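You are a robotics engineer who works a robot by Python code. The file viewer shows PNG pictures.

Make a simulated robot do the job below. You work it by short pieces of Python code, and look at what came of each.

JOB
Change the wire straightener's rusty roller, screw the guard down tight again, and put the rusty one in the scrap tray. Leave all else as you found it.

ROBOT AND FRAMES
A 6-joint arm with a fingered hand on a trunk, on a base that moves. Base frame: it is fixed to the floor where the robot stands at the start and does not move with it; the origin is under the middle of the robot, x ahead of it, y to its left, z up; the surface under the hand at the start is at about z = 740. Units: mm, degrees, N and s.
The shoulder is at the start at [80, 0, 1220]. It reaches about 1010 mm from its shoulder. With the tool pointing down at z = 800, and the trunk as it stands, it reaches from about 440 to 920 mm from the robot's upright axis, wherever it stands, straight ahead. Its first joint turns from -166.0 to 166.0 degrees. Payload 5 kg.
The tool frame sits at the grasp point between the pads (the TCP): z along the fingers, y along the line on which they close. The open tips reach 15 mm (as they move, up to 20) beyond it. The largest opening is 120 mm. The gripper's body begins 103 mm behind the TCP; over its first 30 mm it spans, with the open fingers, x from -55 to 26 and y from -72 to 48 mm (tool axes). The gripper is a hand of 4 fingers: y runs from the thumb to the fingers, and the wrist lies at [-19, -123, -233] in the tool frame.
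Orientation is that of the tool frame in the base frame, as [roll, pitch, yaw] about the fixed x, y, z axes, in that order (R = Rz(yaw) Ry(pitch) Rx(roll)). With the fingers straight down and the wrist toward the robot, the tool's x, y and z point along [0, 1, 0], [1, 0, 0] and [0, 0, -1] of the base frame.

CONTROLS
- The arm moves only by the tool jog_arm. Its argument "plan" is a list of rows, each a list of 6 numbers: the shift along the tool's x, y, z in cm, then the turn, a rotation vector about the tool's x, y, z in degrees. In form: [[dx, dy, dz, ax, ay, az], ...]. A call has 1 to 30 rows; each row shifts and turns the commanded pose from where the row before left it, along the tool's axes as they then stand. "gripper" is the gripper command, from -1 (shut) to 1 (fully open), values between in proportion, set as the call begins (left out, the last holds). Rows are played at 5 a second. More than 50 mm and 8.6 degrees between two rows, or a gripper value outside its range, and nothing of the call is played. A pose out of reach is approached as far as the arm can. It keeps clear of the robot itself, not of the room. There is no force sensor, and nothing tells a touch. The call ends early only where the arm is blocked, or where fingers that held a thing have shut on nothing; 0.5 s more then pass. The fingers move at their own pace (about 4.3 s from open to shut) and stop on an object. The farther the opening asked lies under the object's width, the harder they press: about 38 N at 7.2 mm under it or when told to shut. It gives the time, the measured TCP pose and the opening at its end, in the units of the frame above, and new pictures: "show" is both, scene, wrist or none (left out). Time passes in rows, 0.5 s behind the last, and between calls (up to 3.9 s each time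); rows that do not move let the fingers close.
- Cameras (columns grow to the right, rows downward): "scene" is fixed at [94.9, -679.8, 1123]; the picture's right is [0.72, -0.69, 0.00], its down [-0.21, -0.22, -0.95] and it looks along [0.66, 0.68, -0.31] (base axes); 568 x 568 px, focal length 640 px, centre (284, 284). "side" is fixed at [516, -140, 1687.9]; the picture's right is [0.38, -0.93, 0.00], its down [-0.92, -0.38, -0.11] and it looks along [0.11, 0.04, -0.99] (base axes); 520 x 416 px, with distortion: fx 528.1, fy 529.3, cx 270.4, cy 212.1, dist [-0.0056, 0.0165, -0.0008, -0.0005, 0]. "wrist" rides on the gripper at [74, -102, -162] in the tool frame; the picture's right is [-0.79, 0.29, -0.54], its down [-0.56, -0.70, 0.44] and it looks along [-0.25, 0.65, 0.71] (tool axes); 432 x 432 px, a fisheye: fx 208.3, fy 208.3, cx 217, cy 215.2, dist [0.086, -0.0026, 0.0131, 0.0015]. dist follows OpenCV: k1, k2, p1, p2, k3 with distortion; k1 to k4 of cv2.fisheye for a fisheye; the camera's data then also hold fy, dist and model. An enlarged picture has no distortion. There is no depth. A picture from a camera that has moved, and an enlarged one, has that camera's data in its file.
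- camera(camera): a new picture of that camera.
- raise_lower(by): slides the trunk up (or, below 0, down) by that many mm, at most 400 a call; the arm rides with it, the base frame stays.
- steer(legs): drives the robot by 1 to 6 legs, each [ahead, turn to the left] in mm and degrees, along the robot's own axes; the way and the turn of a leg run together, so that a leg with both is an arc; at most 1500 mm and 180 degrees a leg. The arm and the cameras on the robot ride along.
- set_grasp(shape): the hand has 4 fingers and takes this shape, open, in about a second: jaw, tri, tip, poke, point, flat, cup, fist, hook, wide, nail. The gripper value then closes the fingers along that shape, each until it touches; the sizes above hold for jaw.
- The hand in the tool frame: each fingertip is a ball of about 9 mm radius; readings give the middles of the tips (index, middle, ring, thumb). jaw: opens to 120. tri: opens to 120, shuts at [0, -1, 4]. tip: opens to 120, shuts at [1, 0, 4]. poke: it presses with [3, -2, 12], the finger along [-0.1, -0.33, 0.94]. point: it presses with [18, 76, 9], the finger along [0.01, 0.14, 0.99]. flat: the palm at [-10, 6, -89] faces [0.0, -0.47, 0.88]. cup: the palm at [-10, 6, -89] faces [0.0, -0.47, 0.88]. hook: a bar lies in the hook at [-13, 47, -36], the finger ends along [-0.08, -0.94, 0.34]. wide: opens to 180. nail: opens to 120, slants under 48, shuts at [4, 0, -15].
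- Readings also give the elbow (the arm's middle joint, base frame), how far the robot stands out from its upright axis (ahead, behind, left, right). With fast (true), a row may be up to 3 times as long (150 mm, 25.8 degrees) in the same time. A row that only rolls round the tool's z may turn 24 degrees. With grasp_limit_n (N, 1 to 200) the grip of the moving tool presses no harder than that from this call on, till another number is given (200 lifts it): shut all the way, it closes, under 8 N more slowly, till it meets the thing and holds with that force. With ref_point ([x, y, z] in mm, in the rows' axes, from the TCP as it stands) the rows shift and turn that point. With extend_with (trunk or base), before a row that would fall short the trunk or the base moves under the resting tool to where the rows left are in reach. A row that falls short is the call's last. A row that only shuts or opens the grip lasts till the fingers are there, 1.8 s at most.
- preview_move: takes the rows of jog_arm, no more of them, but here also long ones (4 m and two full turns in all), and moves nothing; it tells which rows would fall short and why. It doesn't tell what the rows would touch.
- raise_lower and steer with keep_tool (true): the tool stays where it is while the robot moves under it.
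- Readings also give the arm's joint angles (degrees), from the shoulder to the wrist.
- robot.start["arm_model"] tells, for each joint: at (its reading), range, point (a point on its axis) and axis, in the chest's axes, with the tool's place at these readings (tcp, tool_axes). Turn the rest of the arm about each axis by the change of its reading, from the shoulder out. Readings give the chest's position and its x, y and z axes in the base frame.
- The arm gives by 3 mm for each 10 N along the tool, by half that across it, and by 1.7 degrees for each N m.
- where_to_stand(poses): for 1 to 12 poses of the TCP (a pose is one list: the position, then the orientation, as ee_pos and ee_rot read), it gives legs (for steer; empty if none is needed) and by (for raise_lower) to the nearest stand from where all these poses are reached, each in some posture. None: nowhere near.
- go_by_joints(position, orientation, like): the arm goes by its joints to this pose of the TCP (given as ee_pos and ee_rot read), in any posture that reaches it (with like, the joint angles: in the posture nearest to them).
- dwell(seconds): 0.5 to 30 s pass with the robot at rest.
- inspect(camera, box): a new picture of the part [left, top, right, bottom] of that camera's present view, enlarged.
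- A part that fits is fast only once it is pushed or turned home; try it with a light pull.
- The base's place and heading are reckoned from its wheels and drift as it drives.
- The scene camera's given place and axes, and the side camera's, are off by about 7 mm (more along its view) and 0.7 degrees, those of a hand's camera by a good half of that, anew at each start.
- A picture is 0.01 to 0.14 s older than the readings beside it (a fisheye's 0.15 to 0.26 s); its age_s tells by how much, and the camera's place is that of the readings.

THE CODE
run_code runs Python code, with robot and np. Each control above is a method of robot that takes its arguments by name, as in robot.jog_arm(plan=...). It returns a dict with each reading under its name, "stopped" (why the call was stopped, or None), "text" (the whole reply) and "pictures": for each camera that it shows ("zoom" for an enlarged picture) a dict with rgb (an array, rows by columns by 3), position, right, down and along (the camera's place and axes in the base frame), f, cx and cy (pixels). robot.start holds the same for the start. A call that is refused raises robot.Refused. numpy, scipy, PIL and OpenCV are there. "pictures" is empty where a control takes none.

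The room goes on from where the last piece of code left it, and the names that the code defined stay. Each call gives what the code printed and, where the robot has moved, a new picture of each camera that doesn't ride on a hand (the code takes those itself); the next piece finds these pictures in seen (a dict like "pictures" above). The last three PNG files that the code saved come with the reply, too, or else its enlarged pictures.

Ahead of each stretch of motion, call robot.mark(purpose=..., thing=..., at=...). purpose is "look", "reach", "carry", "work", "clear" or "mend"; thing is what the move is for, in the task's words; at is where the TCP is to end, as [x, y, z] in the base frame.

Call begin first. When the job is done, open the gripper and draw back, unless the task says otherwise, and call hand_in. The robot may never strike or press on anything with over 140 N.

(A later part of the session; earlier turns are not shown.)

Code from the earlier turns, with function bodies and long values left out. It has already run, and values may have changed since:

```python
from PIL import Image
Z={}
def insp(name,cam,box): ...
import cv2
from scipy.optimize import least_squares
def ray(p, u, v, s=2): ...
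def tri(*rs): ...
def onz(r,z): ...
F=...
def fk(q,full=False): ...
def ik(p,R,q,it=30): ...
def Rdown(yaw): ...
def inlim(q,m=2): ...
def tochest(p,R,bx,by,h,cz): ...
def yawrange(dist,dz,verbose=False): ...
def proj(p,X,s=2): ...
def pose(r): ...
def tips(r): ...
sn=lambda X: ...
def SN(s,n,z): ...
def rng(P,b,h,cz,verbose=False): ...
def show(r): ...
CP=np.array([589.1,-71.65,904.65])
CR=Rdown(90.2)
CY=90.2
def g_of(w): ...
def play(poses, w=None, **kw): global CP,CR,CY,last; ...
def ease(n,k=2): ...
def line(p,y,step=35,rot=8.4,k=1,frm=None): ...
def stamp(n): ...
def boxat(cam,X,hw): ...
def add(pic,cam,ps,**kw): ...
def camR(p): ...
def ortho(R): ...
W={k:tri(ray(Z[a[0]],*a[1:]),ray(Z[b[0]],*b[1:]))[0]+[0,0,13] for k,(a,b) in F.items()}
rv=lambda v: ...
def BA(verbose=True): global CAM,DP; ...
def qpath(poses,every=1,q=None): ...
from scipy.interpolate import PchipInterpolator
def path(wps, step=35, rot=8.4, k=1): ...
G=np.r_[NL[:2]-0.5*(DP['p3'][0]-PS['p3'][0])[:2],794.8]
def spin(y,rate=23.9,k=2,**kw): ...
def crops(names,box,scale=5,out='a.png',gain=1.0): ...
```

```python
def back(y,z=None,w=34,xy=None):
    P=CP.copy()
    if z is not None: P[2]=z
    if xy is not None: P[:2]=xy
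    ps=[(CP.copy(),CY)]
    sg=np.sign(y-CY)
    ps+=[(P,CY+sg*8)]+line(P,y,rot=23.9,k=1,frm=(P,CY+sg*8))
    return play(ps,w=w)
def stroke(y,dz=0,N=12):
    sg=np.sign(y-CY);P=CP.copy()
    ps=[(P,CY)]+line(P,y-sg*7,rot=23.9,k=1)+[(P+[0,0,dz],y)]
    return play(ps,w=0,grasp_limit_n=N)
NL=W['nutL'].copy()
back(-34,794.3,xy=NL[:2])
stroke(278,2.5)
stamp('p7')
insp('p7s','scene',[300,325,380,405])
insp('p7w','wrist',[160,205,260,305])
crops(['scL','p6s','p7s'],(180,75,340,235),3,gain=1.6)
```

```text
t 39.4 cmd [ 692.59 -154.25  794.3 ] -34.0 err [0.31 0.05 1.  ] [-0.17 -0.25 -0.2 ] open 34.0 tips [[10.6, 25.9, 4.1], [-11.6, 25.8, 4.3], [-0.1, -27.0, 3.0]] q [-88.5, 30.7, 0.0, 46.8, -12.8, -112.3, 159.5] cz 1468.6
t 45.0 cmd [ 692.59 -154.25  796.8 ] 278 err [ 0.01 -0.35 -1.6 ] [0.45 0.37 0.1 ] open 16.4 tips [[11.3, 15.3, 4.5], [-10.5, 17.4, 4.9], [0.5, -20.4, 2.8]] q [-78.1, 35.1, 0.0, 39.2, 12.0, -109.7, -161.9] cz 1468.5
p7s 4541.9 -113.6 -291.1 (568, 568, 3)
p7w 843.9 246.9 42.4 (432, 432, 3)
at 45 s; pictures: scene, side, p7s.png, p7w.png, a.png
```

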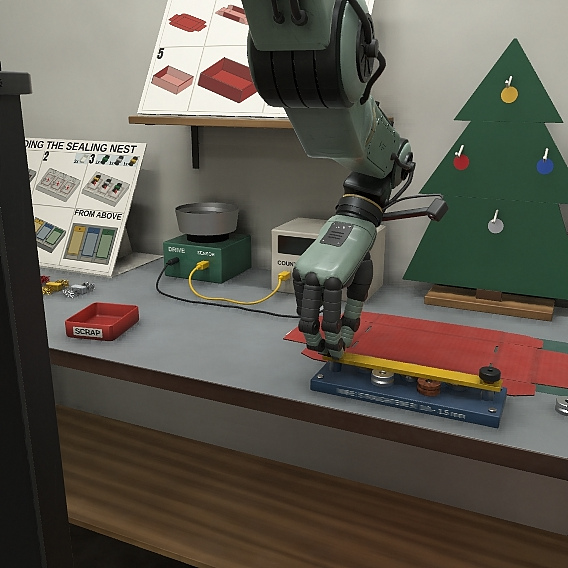

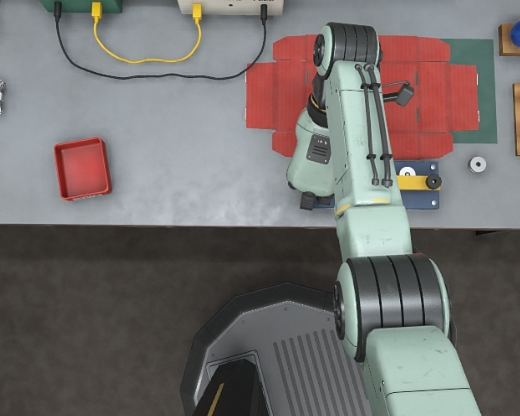

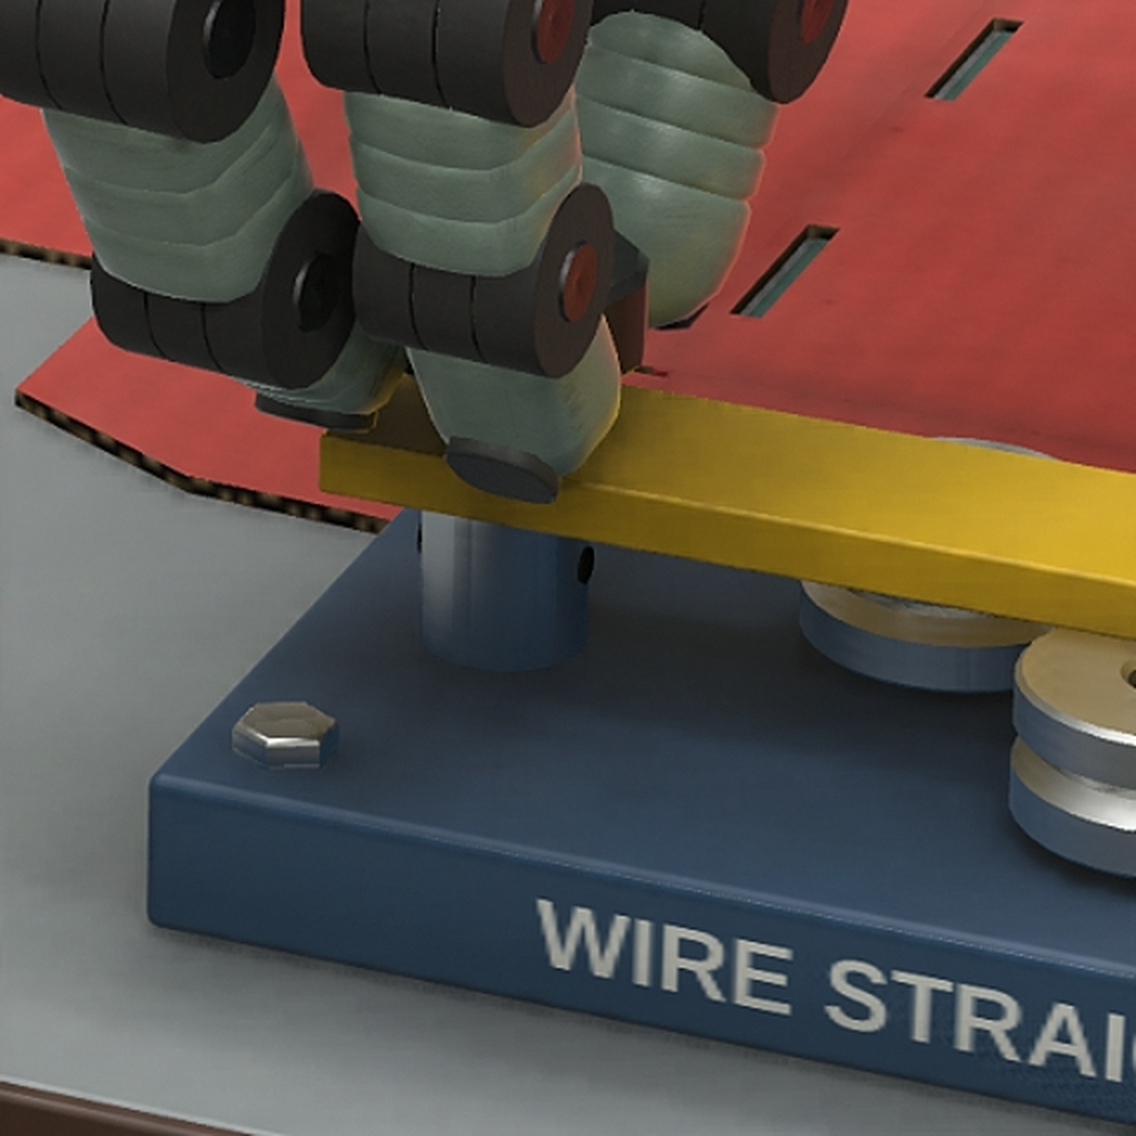

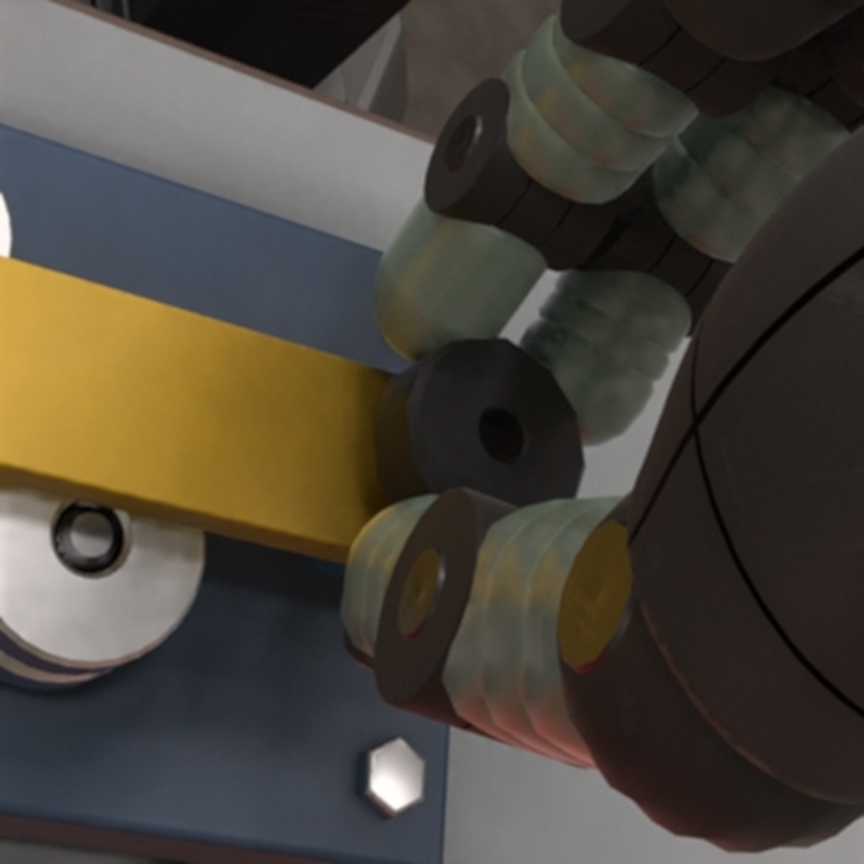

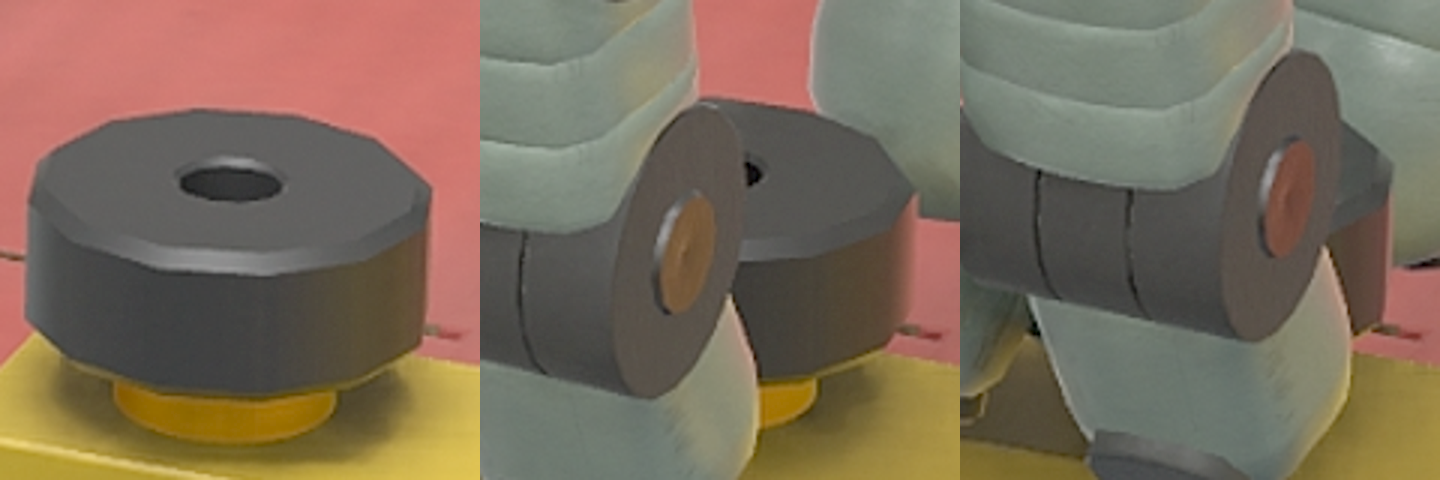

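```python
def quiet(name,cam,box):
    Z[name]=robot.inspect(camera=cam,box=box)['pictures']['zoom']
back(-34,795.2)
stroke(278,2.8)
stamp('p8')
quiet('p8s','scene',[300,325,380,405])
quiet('p8w','wrist',[160,205,260,305])
crops(['scL','p7s','p8s'],(180,75,340,235),3,gain=1.6)
crops(['p7w','p8w'],(0,100,330,432),2,'b.png',gain=1.4)
```

```text
t 50.7 cmd [ 692.59 -154.25  795.2 ] -34.0 err [-0.19  1.05  1.  ] [-0.06 -0.44 -0.1 ] open 35.6 tips [[11.0, 26.3, 3.7], [-11.3, 25.7, 5.5], [0.0, -27.9, 2.8]] q [-88.6, 30.6, 0.0, 47.3, -12.8, -112.6, 159.6] cz 1468.6
t 56.6 cmd [ 692.59 -154.25  798.  ] 278 err [-0.09  0.15 -1.  ] [0.38 0.16 0.2 ] open 18.8 tips [[11.2, 17.0, 3.7], [-11.6, 15.8, 4.7], [-0.4, -19.3, 2.7]] q [-78.3, 34.7, 0.0, 40.4, 11.9, -110.1, -161.5] cz 1468.5
at 57 s; pictures: scene, side, a.png, b.png
```

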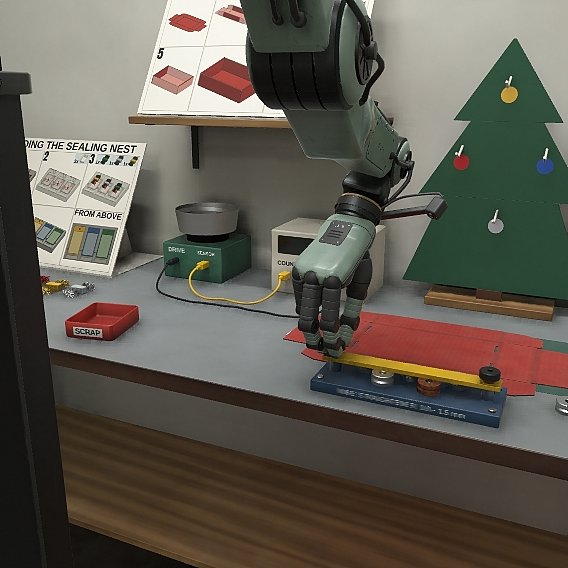

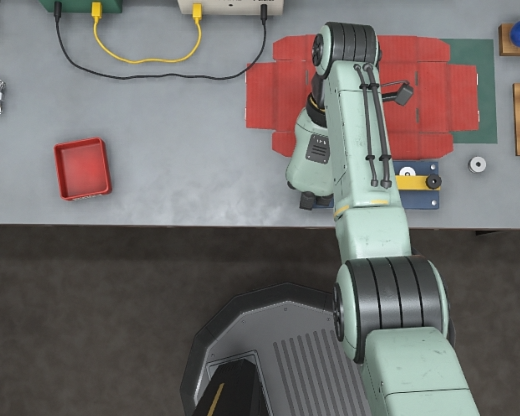

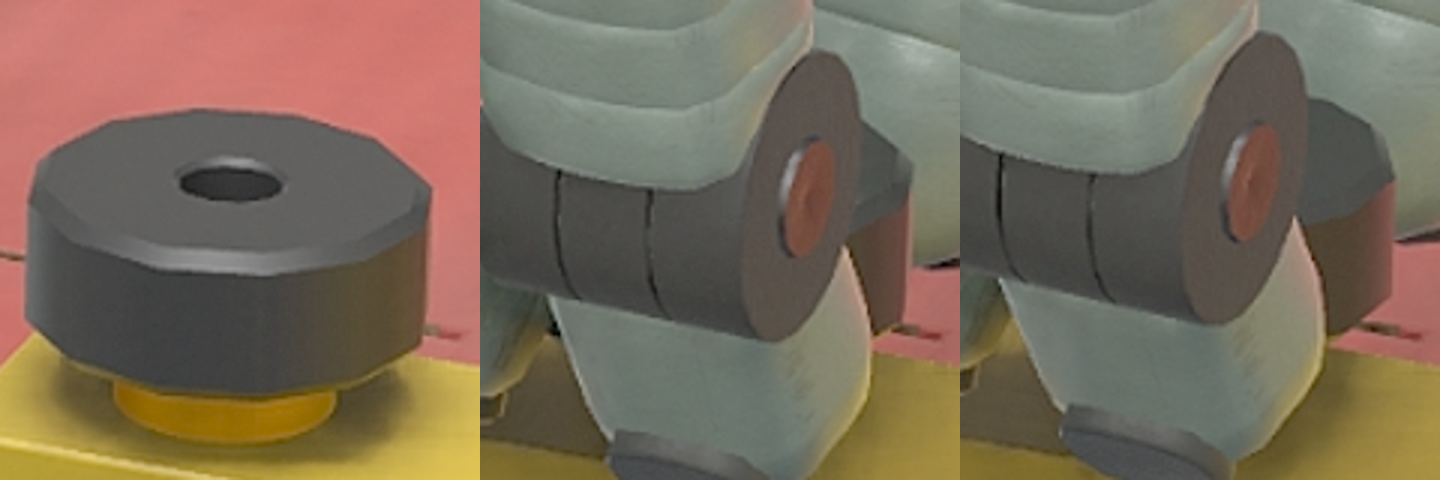

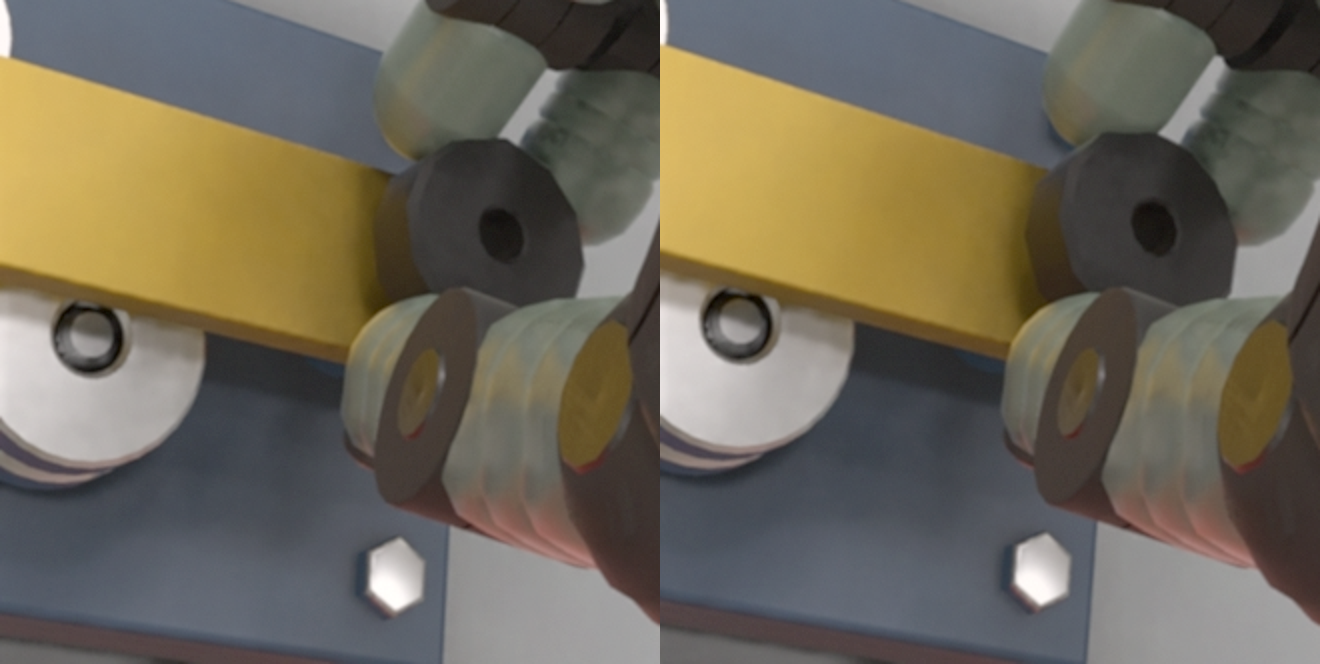

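```python
def cproj(pic,cam,X,ps=None,s=2):
    o,Rc=CAM[cam]
    if cam=='wrist': o=ps[0]+ps[1]@o;Rc=ps[1]@Rc
    d=(np.array(X,float)-o)@Rc;p=Z[pic]
    return np.stack([d[...,0]/d[...,2]*p['f']+p['cx'],d[...,1]/d[...,2]*p['f']+p['cy']],-1)*s
def cray(pic,cam,u,v,ps=None,s=2):
    o,Rc=CAM[cam]
    if cam=='wrist' and ps is not None: o=ps[0]+ps[1]@o;Rc=ps[1]@Rc
    p=Z[pic];d=Rc@np.array([(u/s-p['cx'])/p['f'],(v/s-p['cy'])/p['f'],1]);return o,d/np.linalg.norm(d)
def fitnut(pic,C,uv,R=None):
    uv=np.array(uv,float);best=None
    for a0 in range(0,360,30):
        def f(x):
            a=np.radians(x[0]+30*np.arange(len(uv)));r=x[2] if R is None else R
            X=np.c_[C[0]+x[3]+r*np.cos(a),C[1]+x[4]+r*np.sin(a),np.full(len(a),C[2]+x[1])]
            return np.r_[(cproj(pic,'scene',X,s=1)-uv).ravel(),x[3:]/0.3,(x[2]-13)*0.01]
        s=least_squares(f,[a0,0,13,0,0])
        if best is None or s.cost<best.cost: best=s
    return best.x,best.cost
cv=lambda pts,k:[(180+(u-480*k)/3,75+v/3) for u,v in pts]
print(fitnut('scL',NL,cv([(28,205),(66,248),(162,273),(283,275),(388,240),(432,190),(392,140)],0)))
print(fitnut('p6s',NL,cv([(755,263),(863,238),(917,195),(898,143)],1),13))
print(fitnut('p8s',NL,cv([(1345,217),(1394,178),(1376,126)],2),13))
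```

```text
(array([154.39,  -0.29,  13.63,  -0.97,   1.09]), np.float64(117.34319864986462))
(array([238.94,   0.38,  13.  ,  -0.23,   0.22]), np.float64(37.17359306099505))
(array([273.08,   1.55,  13.  ,  -0.22,   0.25]), np.float64(8.483425301131518))
at 57 s; pictures: none, as the robot has not moved
```

```python
def circ(C,r,n=72):
    a=np.linspace(0,2*np.pi,n+1);return np.c_[C[0]+r*np.cos(a),C[1]+r*np.sin(a),np.full(n+1,C[2])]
def overlay(pic,cam,curves,box=None,scale=3,ps=None,gain=1.5):
    im=Z[pic]['rgb'];box=box or (0,0,im.shape[1],im.shape[0])
    im=np.array(Image.fromarray(im).crop(box).resize(((box[2]-box[0])*scale,(box[3]-box[1])*scale),Image.BICUBIC)).astype(float)
    im=np.ascontiguousarray((255*(im/255)**(1/gain)).astype(np.uint8))
    cols=[(0,255,0),(0,255,255),(255,0,255),(255,255,255),(0,0,255),(255,128,0)]
    for i,c in enumerate(curves):
        uv=(cproj(pic,cam,c,ps,s=1)-box[:2])*scale-0.5
        cv2.polylines(im,[np.round(uv*16).astype(np.int32)],False,cols[i%6],1,cv2.LINE_AA,4)
    return im
def sv(name,*ims): Image.fromarray(np.hstack(ims)).save(name)
def nutc(C,h): return [circ(C+[0,0,h],3.5),circ(C+[0,0,h-1],13),circ(C+[0,0,h-10.3],13),circ(C+[0,0,h-15.2],7)]
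bx=(180,85,340,235)
sv('a.png',overlay('scL','scene',nutc(NL,0),bx,4),overlay('p6s','scene',nutc(NL,0.77),bx,4))
sv('b.png',overlay('p7s','scene',nutc(NL,1.64),bx,4),overlay('p8s','scene',nutc(NL,2.5),bx,4))
```

```text
at 57 s; pictures: a.png, b.png
```

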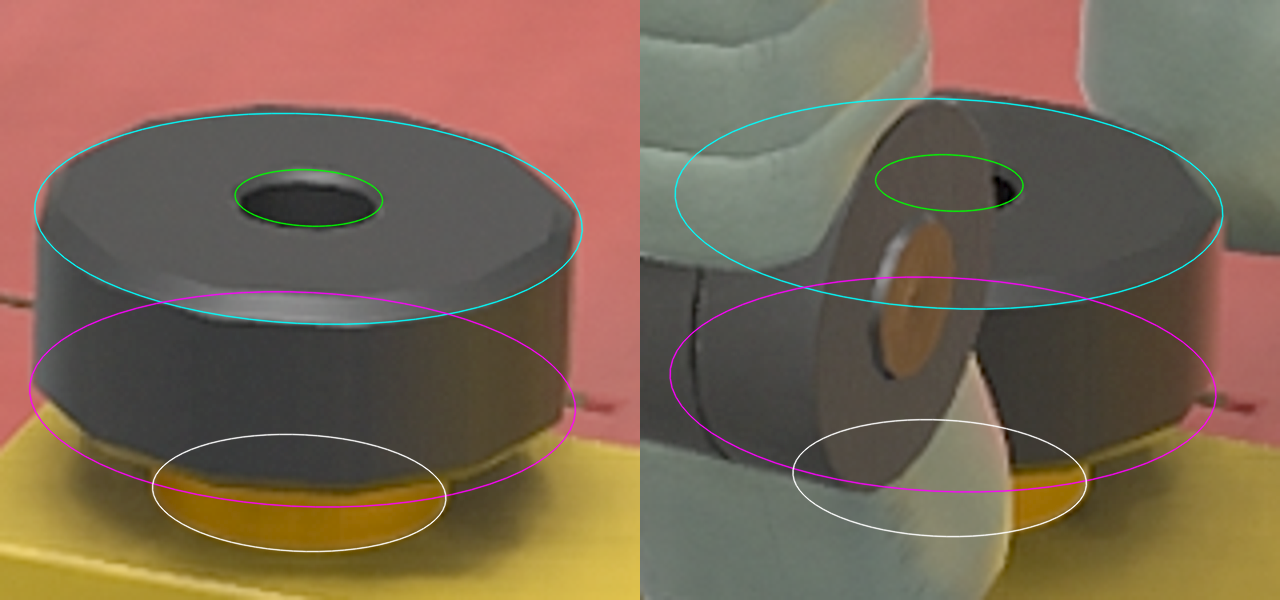

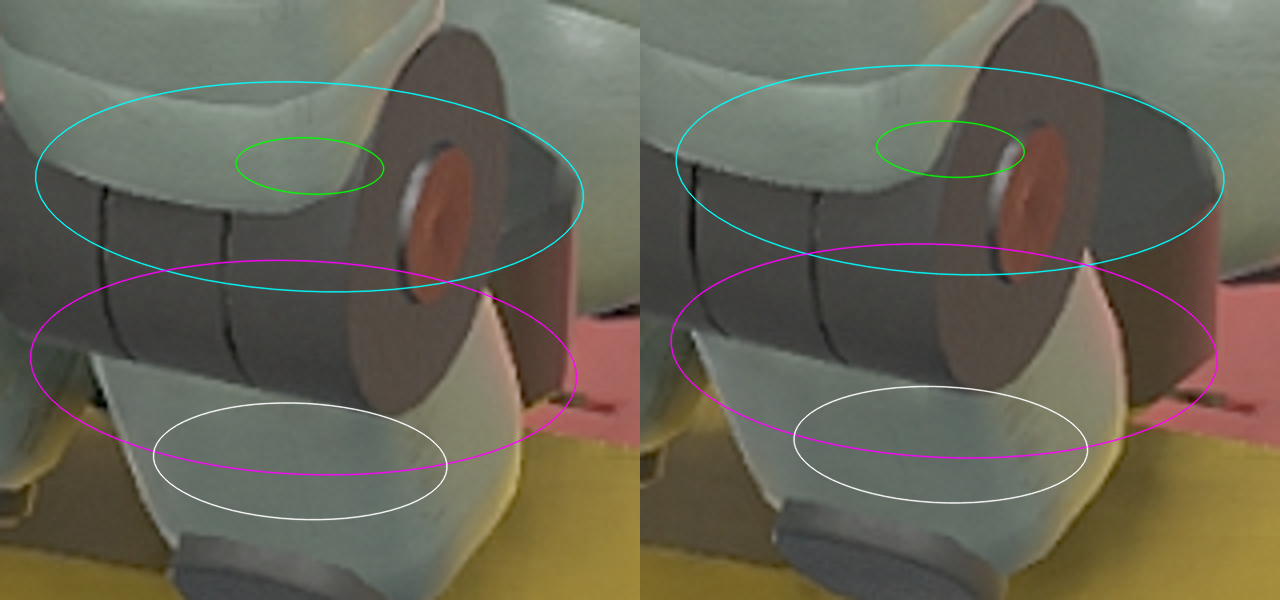

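```python
def nutc(C,h): return [circ(C+[0,0,h],3.5),circ(C+[0,0,h-1],13),circ(C+[0,0,h-9.6],13),circ(C+[0,0,h-15.2],7)]
back(-34,796.0)
stroke(278,2.8)
stamp('p9')
quiet('p9s','scene',[300,325,380,405])
quiet('p9w','wrist',[160,205,260,305])
bx=(180,70,340,235)
sv('a.png',overlay('p9s','scene',nutc(NL,3.37),bx,4),overlay('p9s','scene',nutc(NL,5.3),bx,4))
```

```text
t 62.3 cmd [ 692.59 -154.25  796.  ] -34.0 err [ 0.11 -1.15  2.9 ] [-0.   -0.36  0.2 ] open 34.8 tips [[12.3, 26.8, 5.7], [-10.9, 25.5, 5.0], [0.2, -27.4, 2.8]] q [-88.4, 30.2, 0.0, 48.3, -12.9, -113.1, 158.9] cz 1469.4
t 68.2 cmd [ 692.59 -154.25  798.8 ] 278 err [0.01 0.35 0.1 ] [ 0.4   0.06 -0.  ] open 16.5 tips [[12.6, 15.1, 3.9], [-12.0, 15.1, 5.1], [0.3, -21.6, 3.5]] q [-78.3, 34.2, 0.0, 41.4, 12.0, -110.7, -161.2] cz 1468.8
at 68 s; pictures: scene, side, a.png
```

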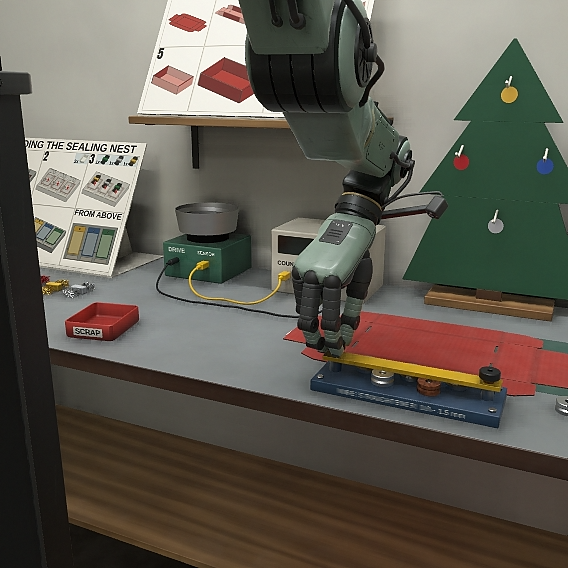

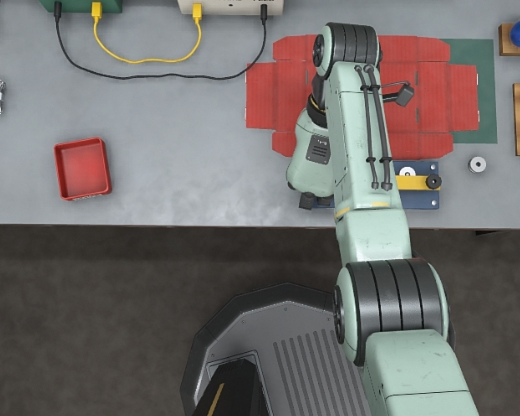

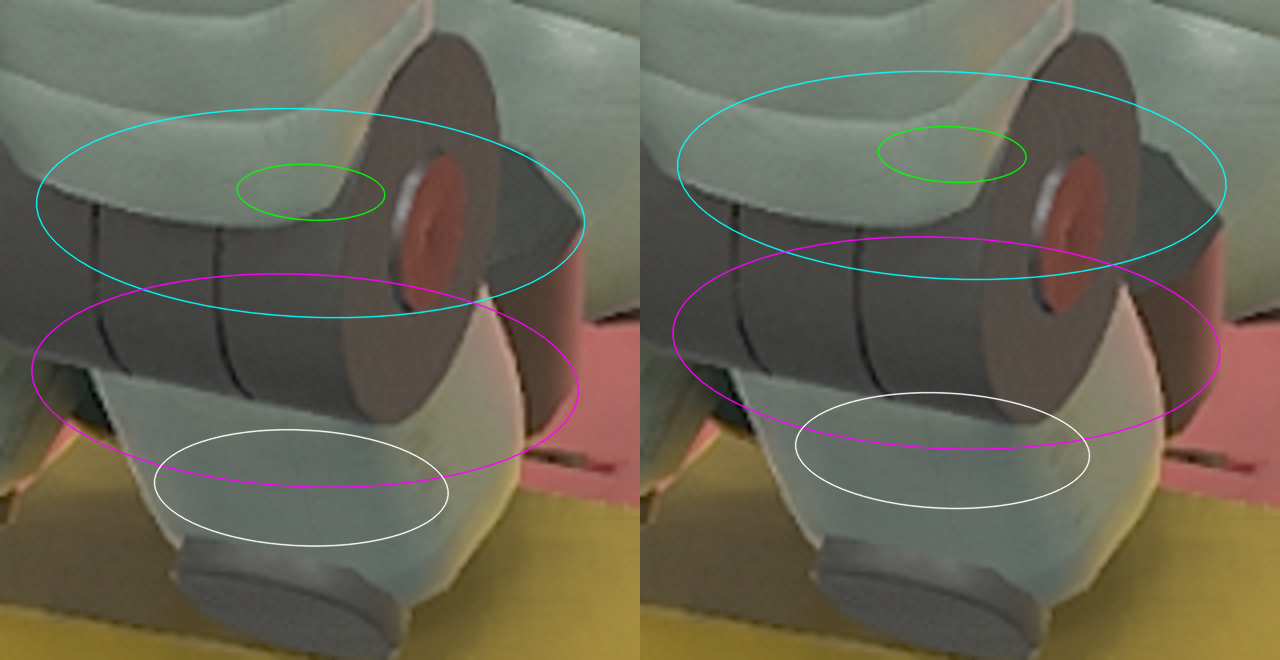

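```python
def cycleL(z,h):
    back(-34,z)
    stroke(278,2.8)
    quiet('cs','scene',[300,325,380,405])
    quiet('cw','wrist',[160,205,260,305])
    bx=(180,60,340,235)
    sv('a.png',overlay('cs','scene',nutc(NL,h+0.87),bx,4),overlay('cs','scene',nutc(NL,h+2.8),bx,4))
cycleL(796.6,3.37)
```

```text
t 74.1 cmd [ 692.59 -154.25  796.6 ] -34.0 err [-1.09  1.15  1.8 ] [ 0.14 -0.33  0.1 ] open 33.7 tips [[12.0, 25.7, 5.0], [-11.7, 25.7, 4.9], [0.4, -27.5, 4.2]] q [-88.5, 30.1, 0.0, 48.6, -12.8, -113.2, 159.0] cz 1469.6
t 79.8 cmd [ 692.59 -154.25  799.4 ] 278 err [1.21 0.55 0.1 ] [ 0.16 -0.38  0.4 ] open 16.2 tips [[11.8, 16.1, 5.5], [-11.5, 16.0, 5.2], [-1.1, -20.0, 2.1]] q [-78.5, 34.4, 0.0, 41.3, 11.5, -110.7, -161.4] cz 1469.5
at 80 s; pictures: scene, side, a.png
```

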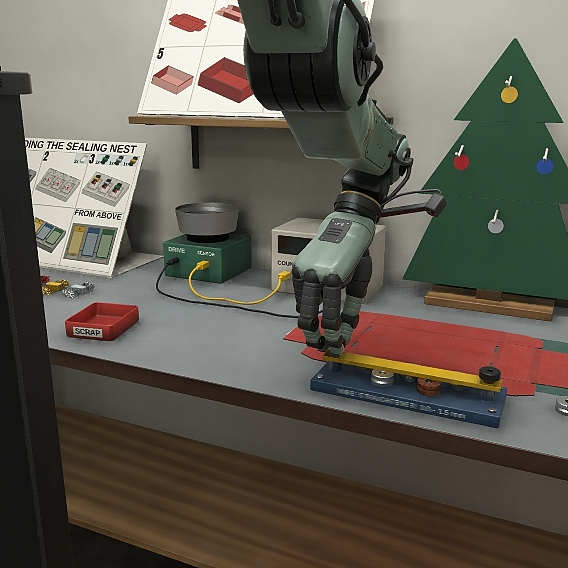

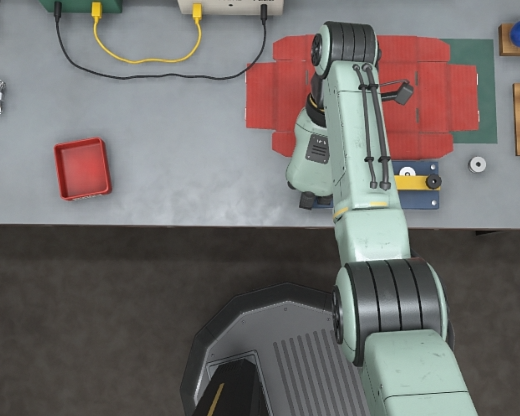

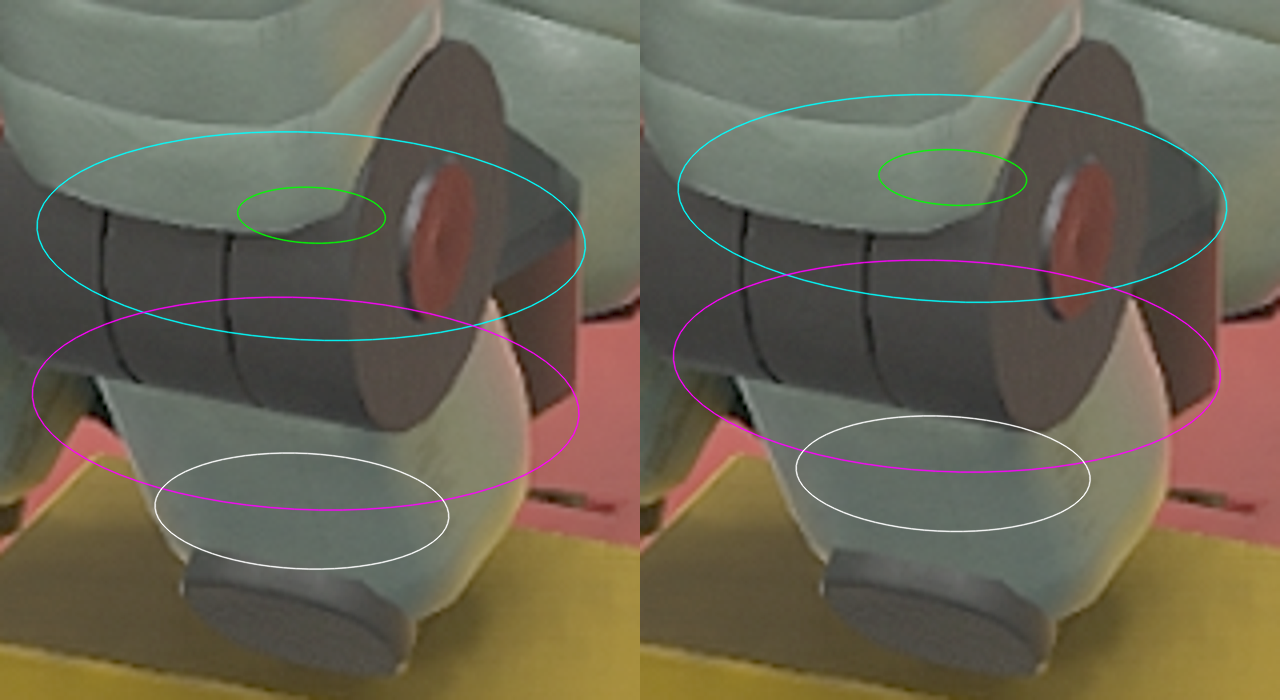

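```python
NR=W['nutR'].copy();C=(NL+NR)/2;eU=(NR-NL);eU[2]=0;eU/=np.linalg.norm(eU);eV=np.array([-eU[1],eU[0],0]);AZ=np.degrees(np.arctan2(eV[1],eV[0]))
def UV(u,v,z): return np.r_[(C+eU*u+eV*v)[:2],z]
def uv(X): return np.array([(X-C)@eU,(X-C)@eV,X[2]])
print(C,AZ)
for k in W: 
    if k[0]!='H' and k not in ('bFL','bFR','bBR','new'): print(k,uv(W[k]))
for k in ('bFL','bFR','bBR','new'):
    a,b=F[k];X,e=tri(cray(a[0],'scene',*a[1:]),cray(b[0],'side',*b[1:]));W[k]=X;print(k,X,uv(X),e)
def onv(r,v):
    o,d=r;return o+d*((v-(o-C)@eV)/(d@eV))
for pic,px in (('scL',(300,952)),('scL',(900,1072)),('scR',(100,1000)),('scR',(600,1100))): print('bottom',uv(onv(cray(pic,'scene',*px),-42.2)))
for pic,px in (('scL',(300,812)),('scR',(600,935))): print('top',uv(onv(cray(pic,'scene',*px),-42.0)))
N=W['new']
sv('a.png',overlay('scN','scene',[circ(N,13.3),circ(N,4.3),circ(N-[0,0,13.4],14)],(400,220,568,460),4))
sv('b.png',overlay('sdR','side',[circ(N,13.3),circ(N,4.3),circ(N-[0,0,13.4],14)],(310,20,480,180),5))
pa=path([(CP+[0,0,12],278),(UV(-150,0,812),255),(UV(-300,-5,785),190),(UV(-320,-5,765),175)],step=30);qpath(pa,2)
```

```text
[ 731.05 -246.74  793.28] 22.57881619257938
nutL [-100.17   -0.    793.25]
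nutR [100.17   0.   793.3 ]
rust [ 30.15 -15.01 771.18]
roll [-30.09 -14.99 771.09]
gFL [-114.95  -12.34  778.09]
gFR [115.16 -11.88 778.08]
gBR [115.3   11.74 778.1 ]
boltFL [-110.07  -32.11  758.04]
boltFR [110.21 -32.05 758.05]
boltBL [-110.14   32.02  758.04]
gBL [-115.04   11.79  778.05]
rBL [-59.96  15.15 771.18]
rBM [  0.09  15.01 771.17]
bFL [ 645.94 -152.5   754.61] [-119.69  -42.4   754.61] [np.float64(0.13216666882744782), np.float64(0.132166668827318)]
bFR [ 738.02 -373.66  754.61] [119.87 -42.29 754.61] [np.float64(0.03438820571030792), np.float64(0.034388205710279215)]
bBR [ 815.88 -341.49  754.89] [120.07  41.95 754.89] [np.float64(0.09116441563300598), np.float64(0.09116441563299224)]
new [ 841.09 -410.53  753.56] [193.49  38.72 753.56] [np.float64(0.10462775806005277), np.float64(0.10462775805997873)]
bottom [-104.5   -42.2   739.83]
bottom [-46.4  -42.2  740.14]
bottom [ 72.04 -42.2  739.17]
bottom [113.18 -42.2  739.42]
top [-104.94  -42.    753.98]
top [111.67 -42.   754.42]
[ 691.99 -152.8   811.58] 277 [ -78.43   33.48    0.     44.92   12.37 -113.36 -159.6 ] True
[ 678.51 -120.18  811.99] 261 [ -78.59   31.41    0.     48.66   21.91 -110.14 -142.37] True
[663.54 -85.81 811.13] 245 [ -79.44   27.61    0.     54.99   29.76 -104.95 -125.15] True
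[646.35 -48.34 806.63] 228 [ -81.54   22.97    0.     61.77   35.04  -96.85 -108.23] True
[629.32 -11.73 798.93] 212 [-84.8   18.16   0.    67.84  37.1  -86.27 -91.71] True
[614.99  19.74 788.79] 195 [-88.97  13.72   0.    72.52  35.61 -74.23 -74.84] True
[605.38  42.33 771.33] 179 [-93.65  10.22   0.    74.32  30.42 -61.28 -56.85] True
[603.56  46.81 765.  ] 175 [-94.92   9.58   0.    74.08  28.5  -57.89 -51.97] True
at 80 s; pictures: a.png, b.png
```

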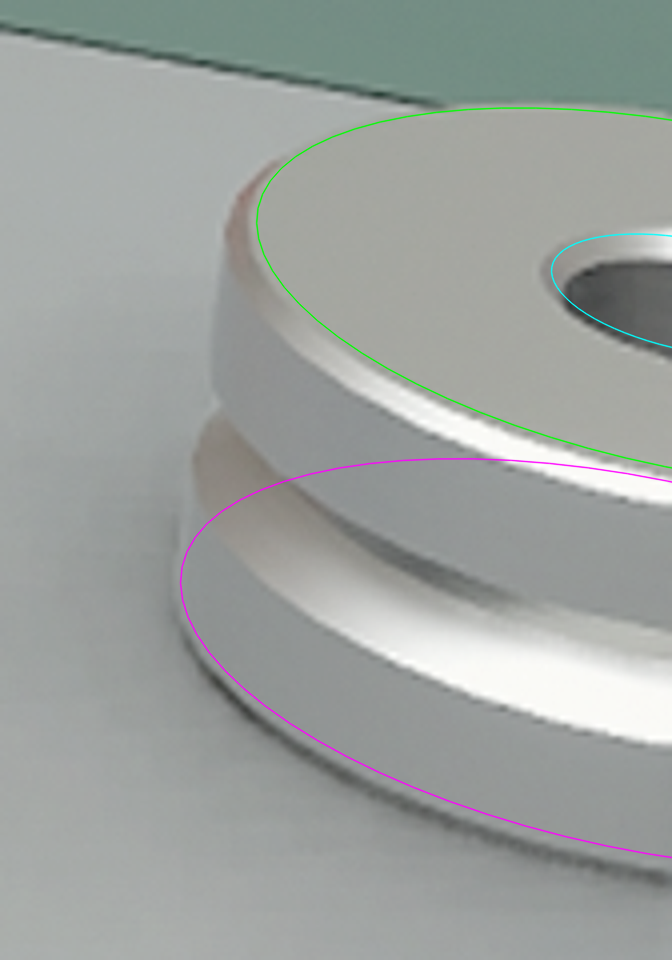

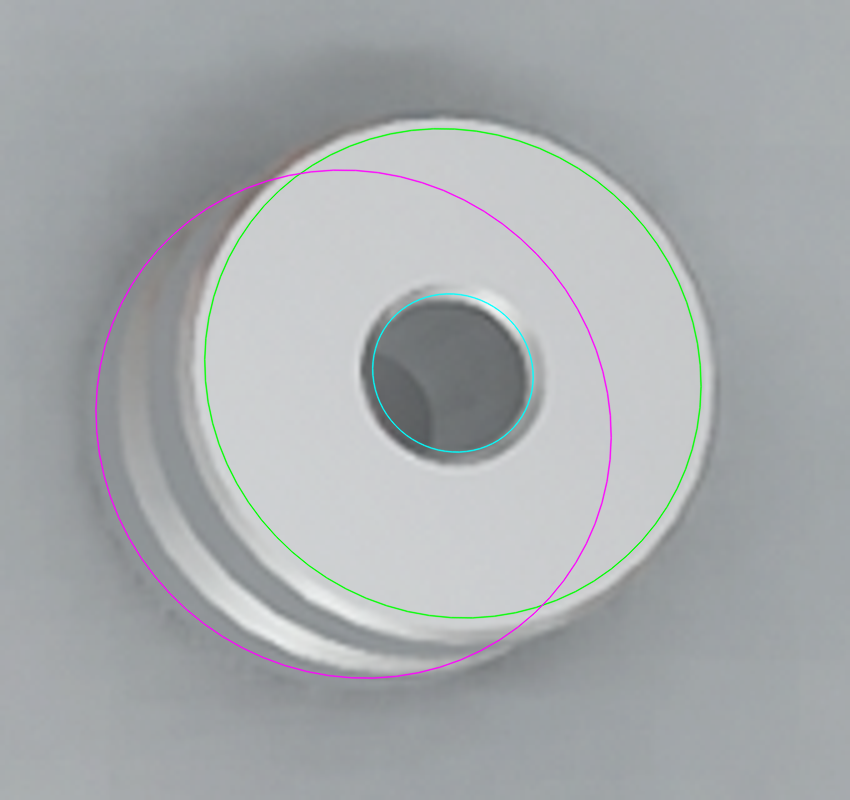

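```python
PA=UV(-320,-5,754.3)
robot.mark(purpose='carry',thing="guard's left thumb nut",at=[float(v) for v in PA])
def path(wps,step=35,rot=8.4,k=1,frm=None):
    P0,Y0=(CP,CY) if frm is None else frm
    A=np.array([np.r_[P0,Y0]]+[np.r_[p,y] for p,y in wps],float)
    d=np.diff(A,axis=0);c=np.maximum(np.linalg.norm(d[:,:3],axis=1)/step,np.abs(d[:,3])/rot)
    t=np.r_[0,np.cumsum(c)];f=PchipInterpolator(t,A);B=f(np.linspace(0,t[-1],600))
    d=np.diff(B,axis=0);c=np.r_[0,np.cumsum(np.maximum(np.linalg.norm(d[:,:3],axis=1)/step,np.abs(d[:,3])/rot)+1e-9)]
    n=1
    while np.diff(np.r_[0,ease(n,k)]).max()*c[-1]>1: n+=1
    out=np.array([np.interp(ease(n,k)*c[-1],c,B[:,j]) for j in range(4)]).T;out[-1]=A[-1]
    return [(o[:3],o[3]) for o in out]
up=lambda z:np.array([0,0,z],float)
pa=[(CP+up(3),278),(CP+up(8),278)]
pa+=path([(UV(-150,0,812),255),(UV(-295,-5,787),190),(PA+up(11),175)],step=30,frm=pa[-1])
pa+=[(PA+up(5),175),(PA+up(1.5),175),(PA,175)]
play(pa)
stamp('p10')
insp('p10s','scene',boxat('scene',CP+[0,0,-14],40))
insp('studL','scene',[300,325,380,405])
insp('p10w','wrist',[160,205,260,305])
```

```text
t 84.1 cmd [603.56  46.81 754.3 ] 175 err [-1.16  0.39  1.6 ] [0.61 0.05 0.4 ] open 17.0 tips [[11.8, 16.6, 4.6], [-11.1, 13.3, 3.9], [-1.1, -20.0, 2.1]] q [-94.8, 9.7, 0.0, 72.3, 29.8, -56.3, -53.7] cz 1469.6
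p10s 4541.9 951.4 -163.3 (568, 568, 3)
studL 4541.9 -113.6 -291.1 (568, 568, 3)
p10w 843.9 246.9 42.4 (432, 432, 3)
at 84 s; pictures: scene, side, p10s.png, studL.png, p10w.png
```

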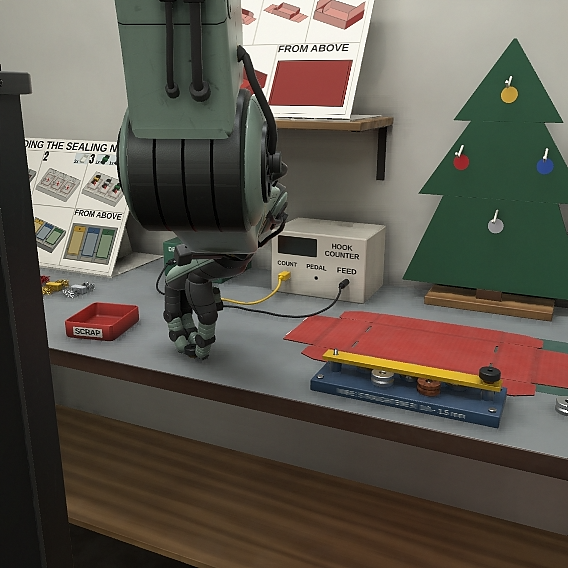

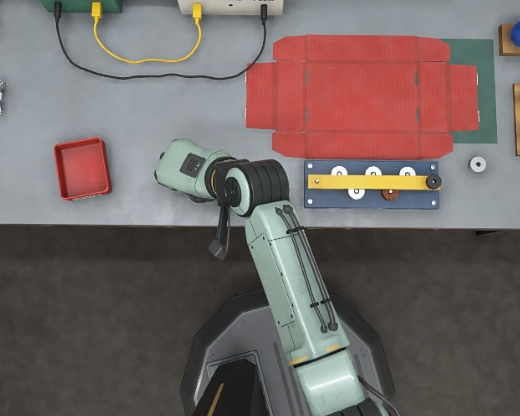

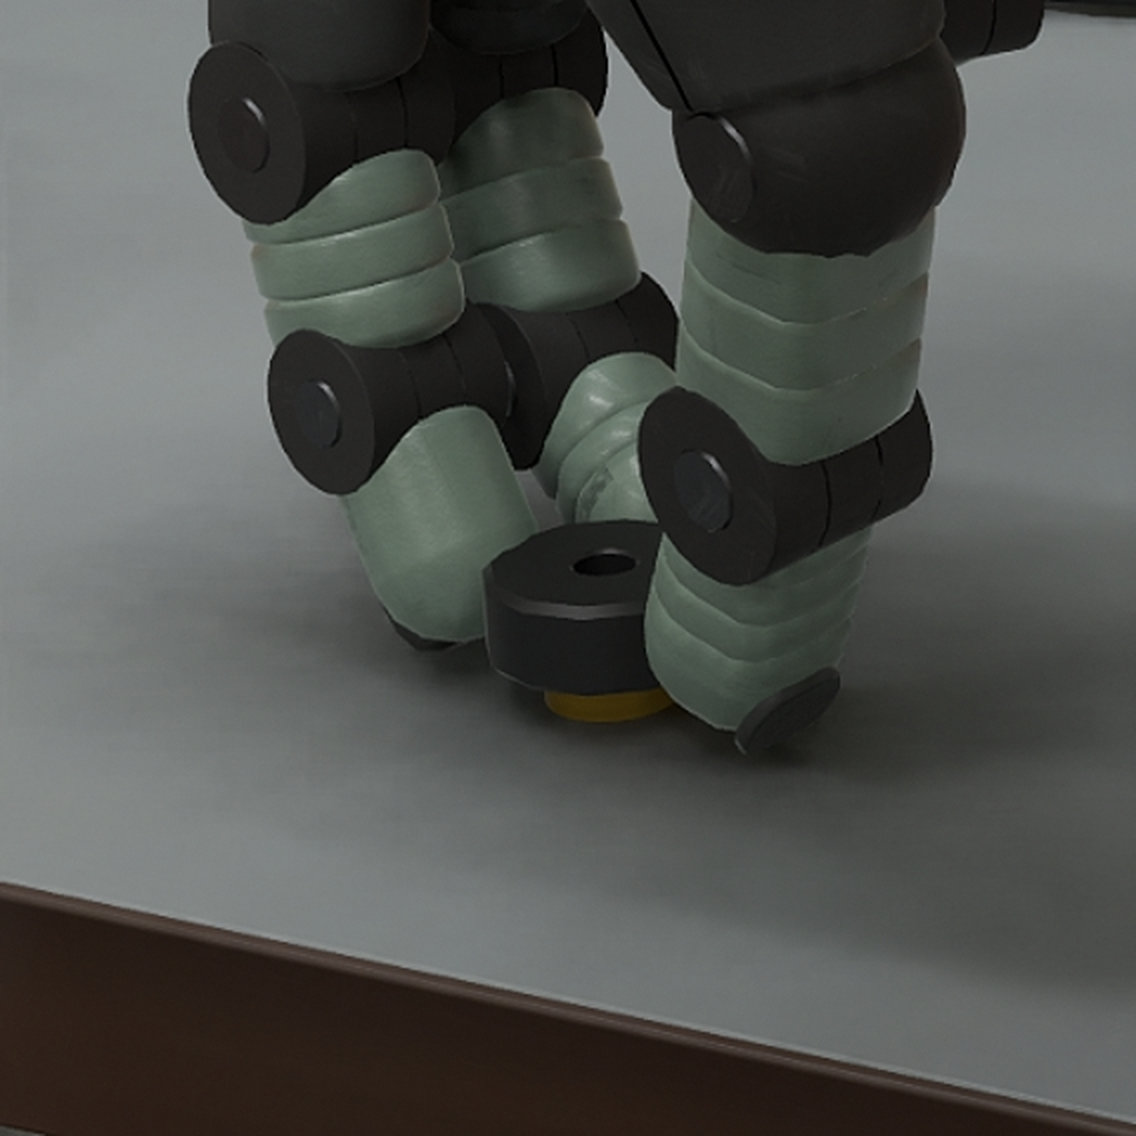

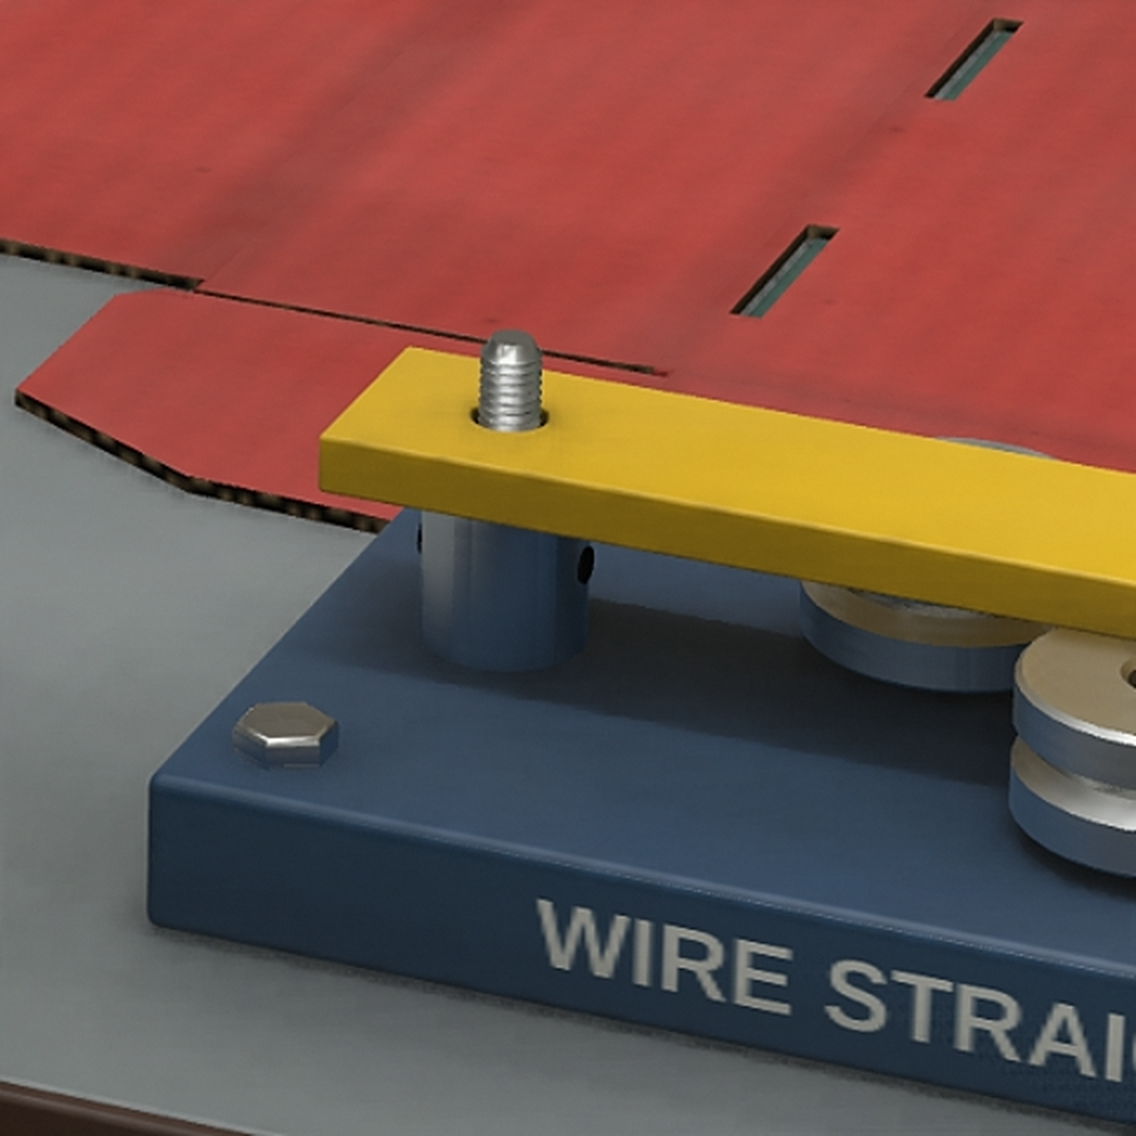

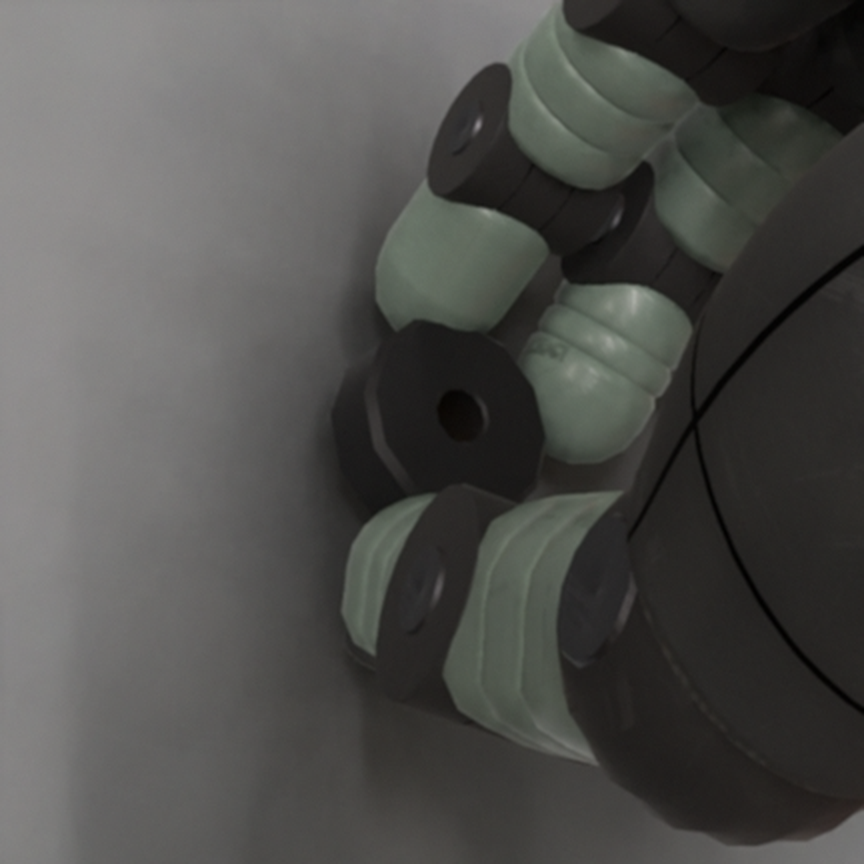

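```python
ps=(CP+[0,0,0.5],CR)
X,e=tri(cray('p10s','scene',604,561),cray('p10w','wrist',463,415,ps));print(X,uv(X),e,CR.T@(X-ps[0]))
for k,(a,b) in {'T0':((458,560),(440,275))}.items():
    X,e=tri(cray('p10s','scene',*a),cray('p10w','wrist',*b,ps));print(X,e,CR.T@(X-ps[0]))
crops(['p8w','p9w','cw','p10w'],(150,120,350,300),2,gain=1.5)
```

```text
[598.71  47.31 753.72] [-322.32   -9.29  753.72] [np.float64(0.30309662522047337), np.float64(0.30309662522076863)] [4.88 0.08 1.08]
[592.52  65.65 749.86] [np.float64(0.09848597179369334), np.float64(0.09848597179366908)] [12.64 17.8   4.94]
at 84 s; pictures: a.png
```

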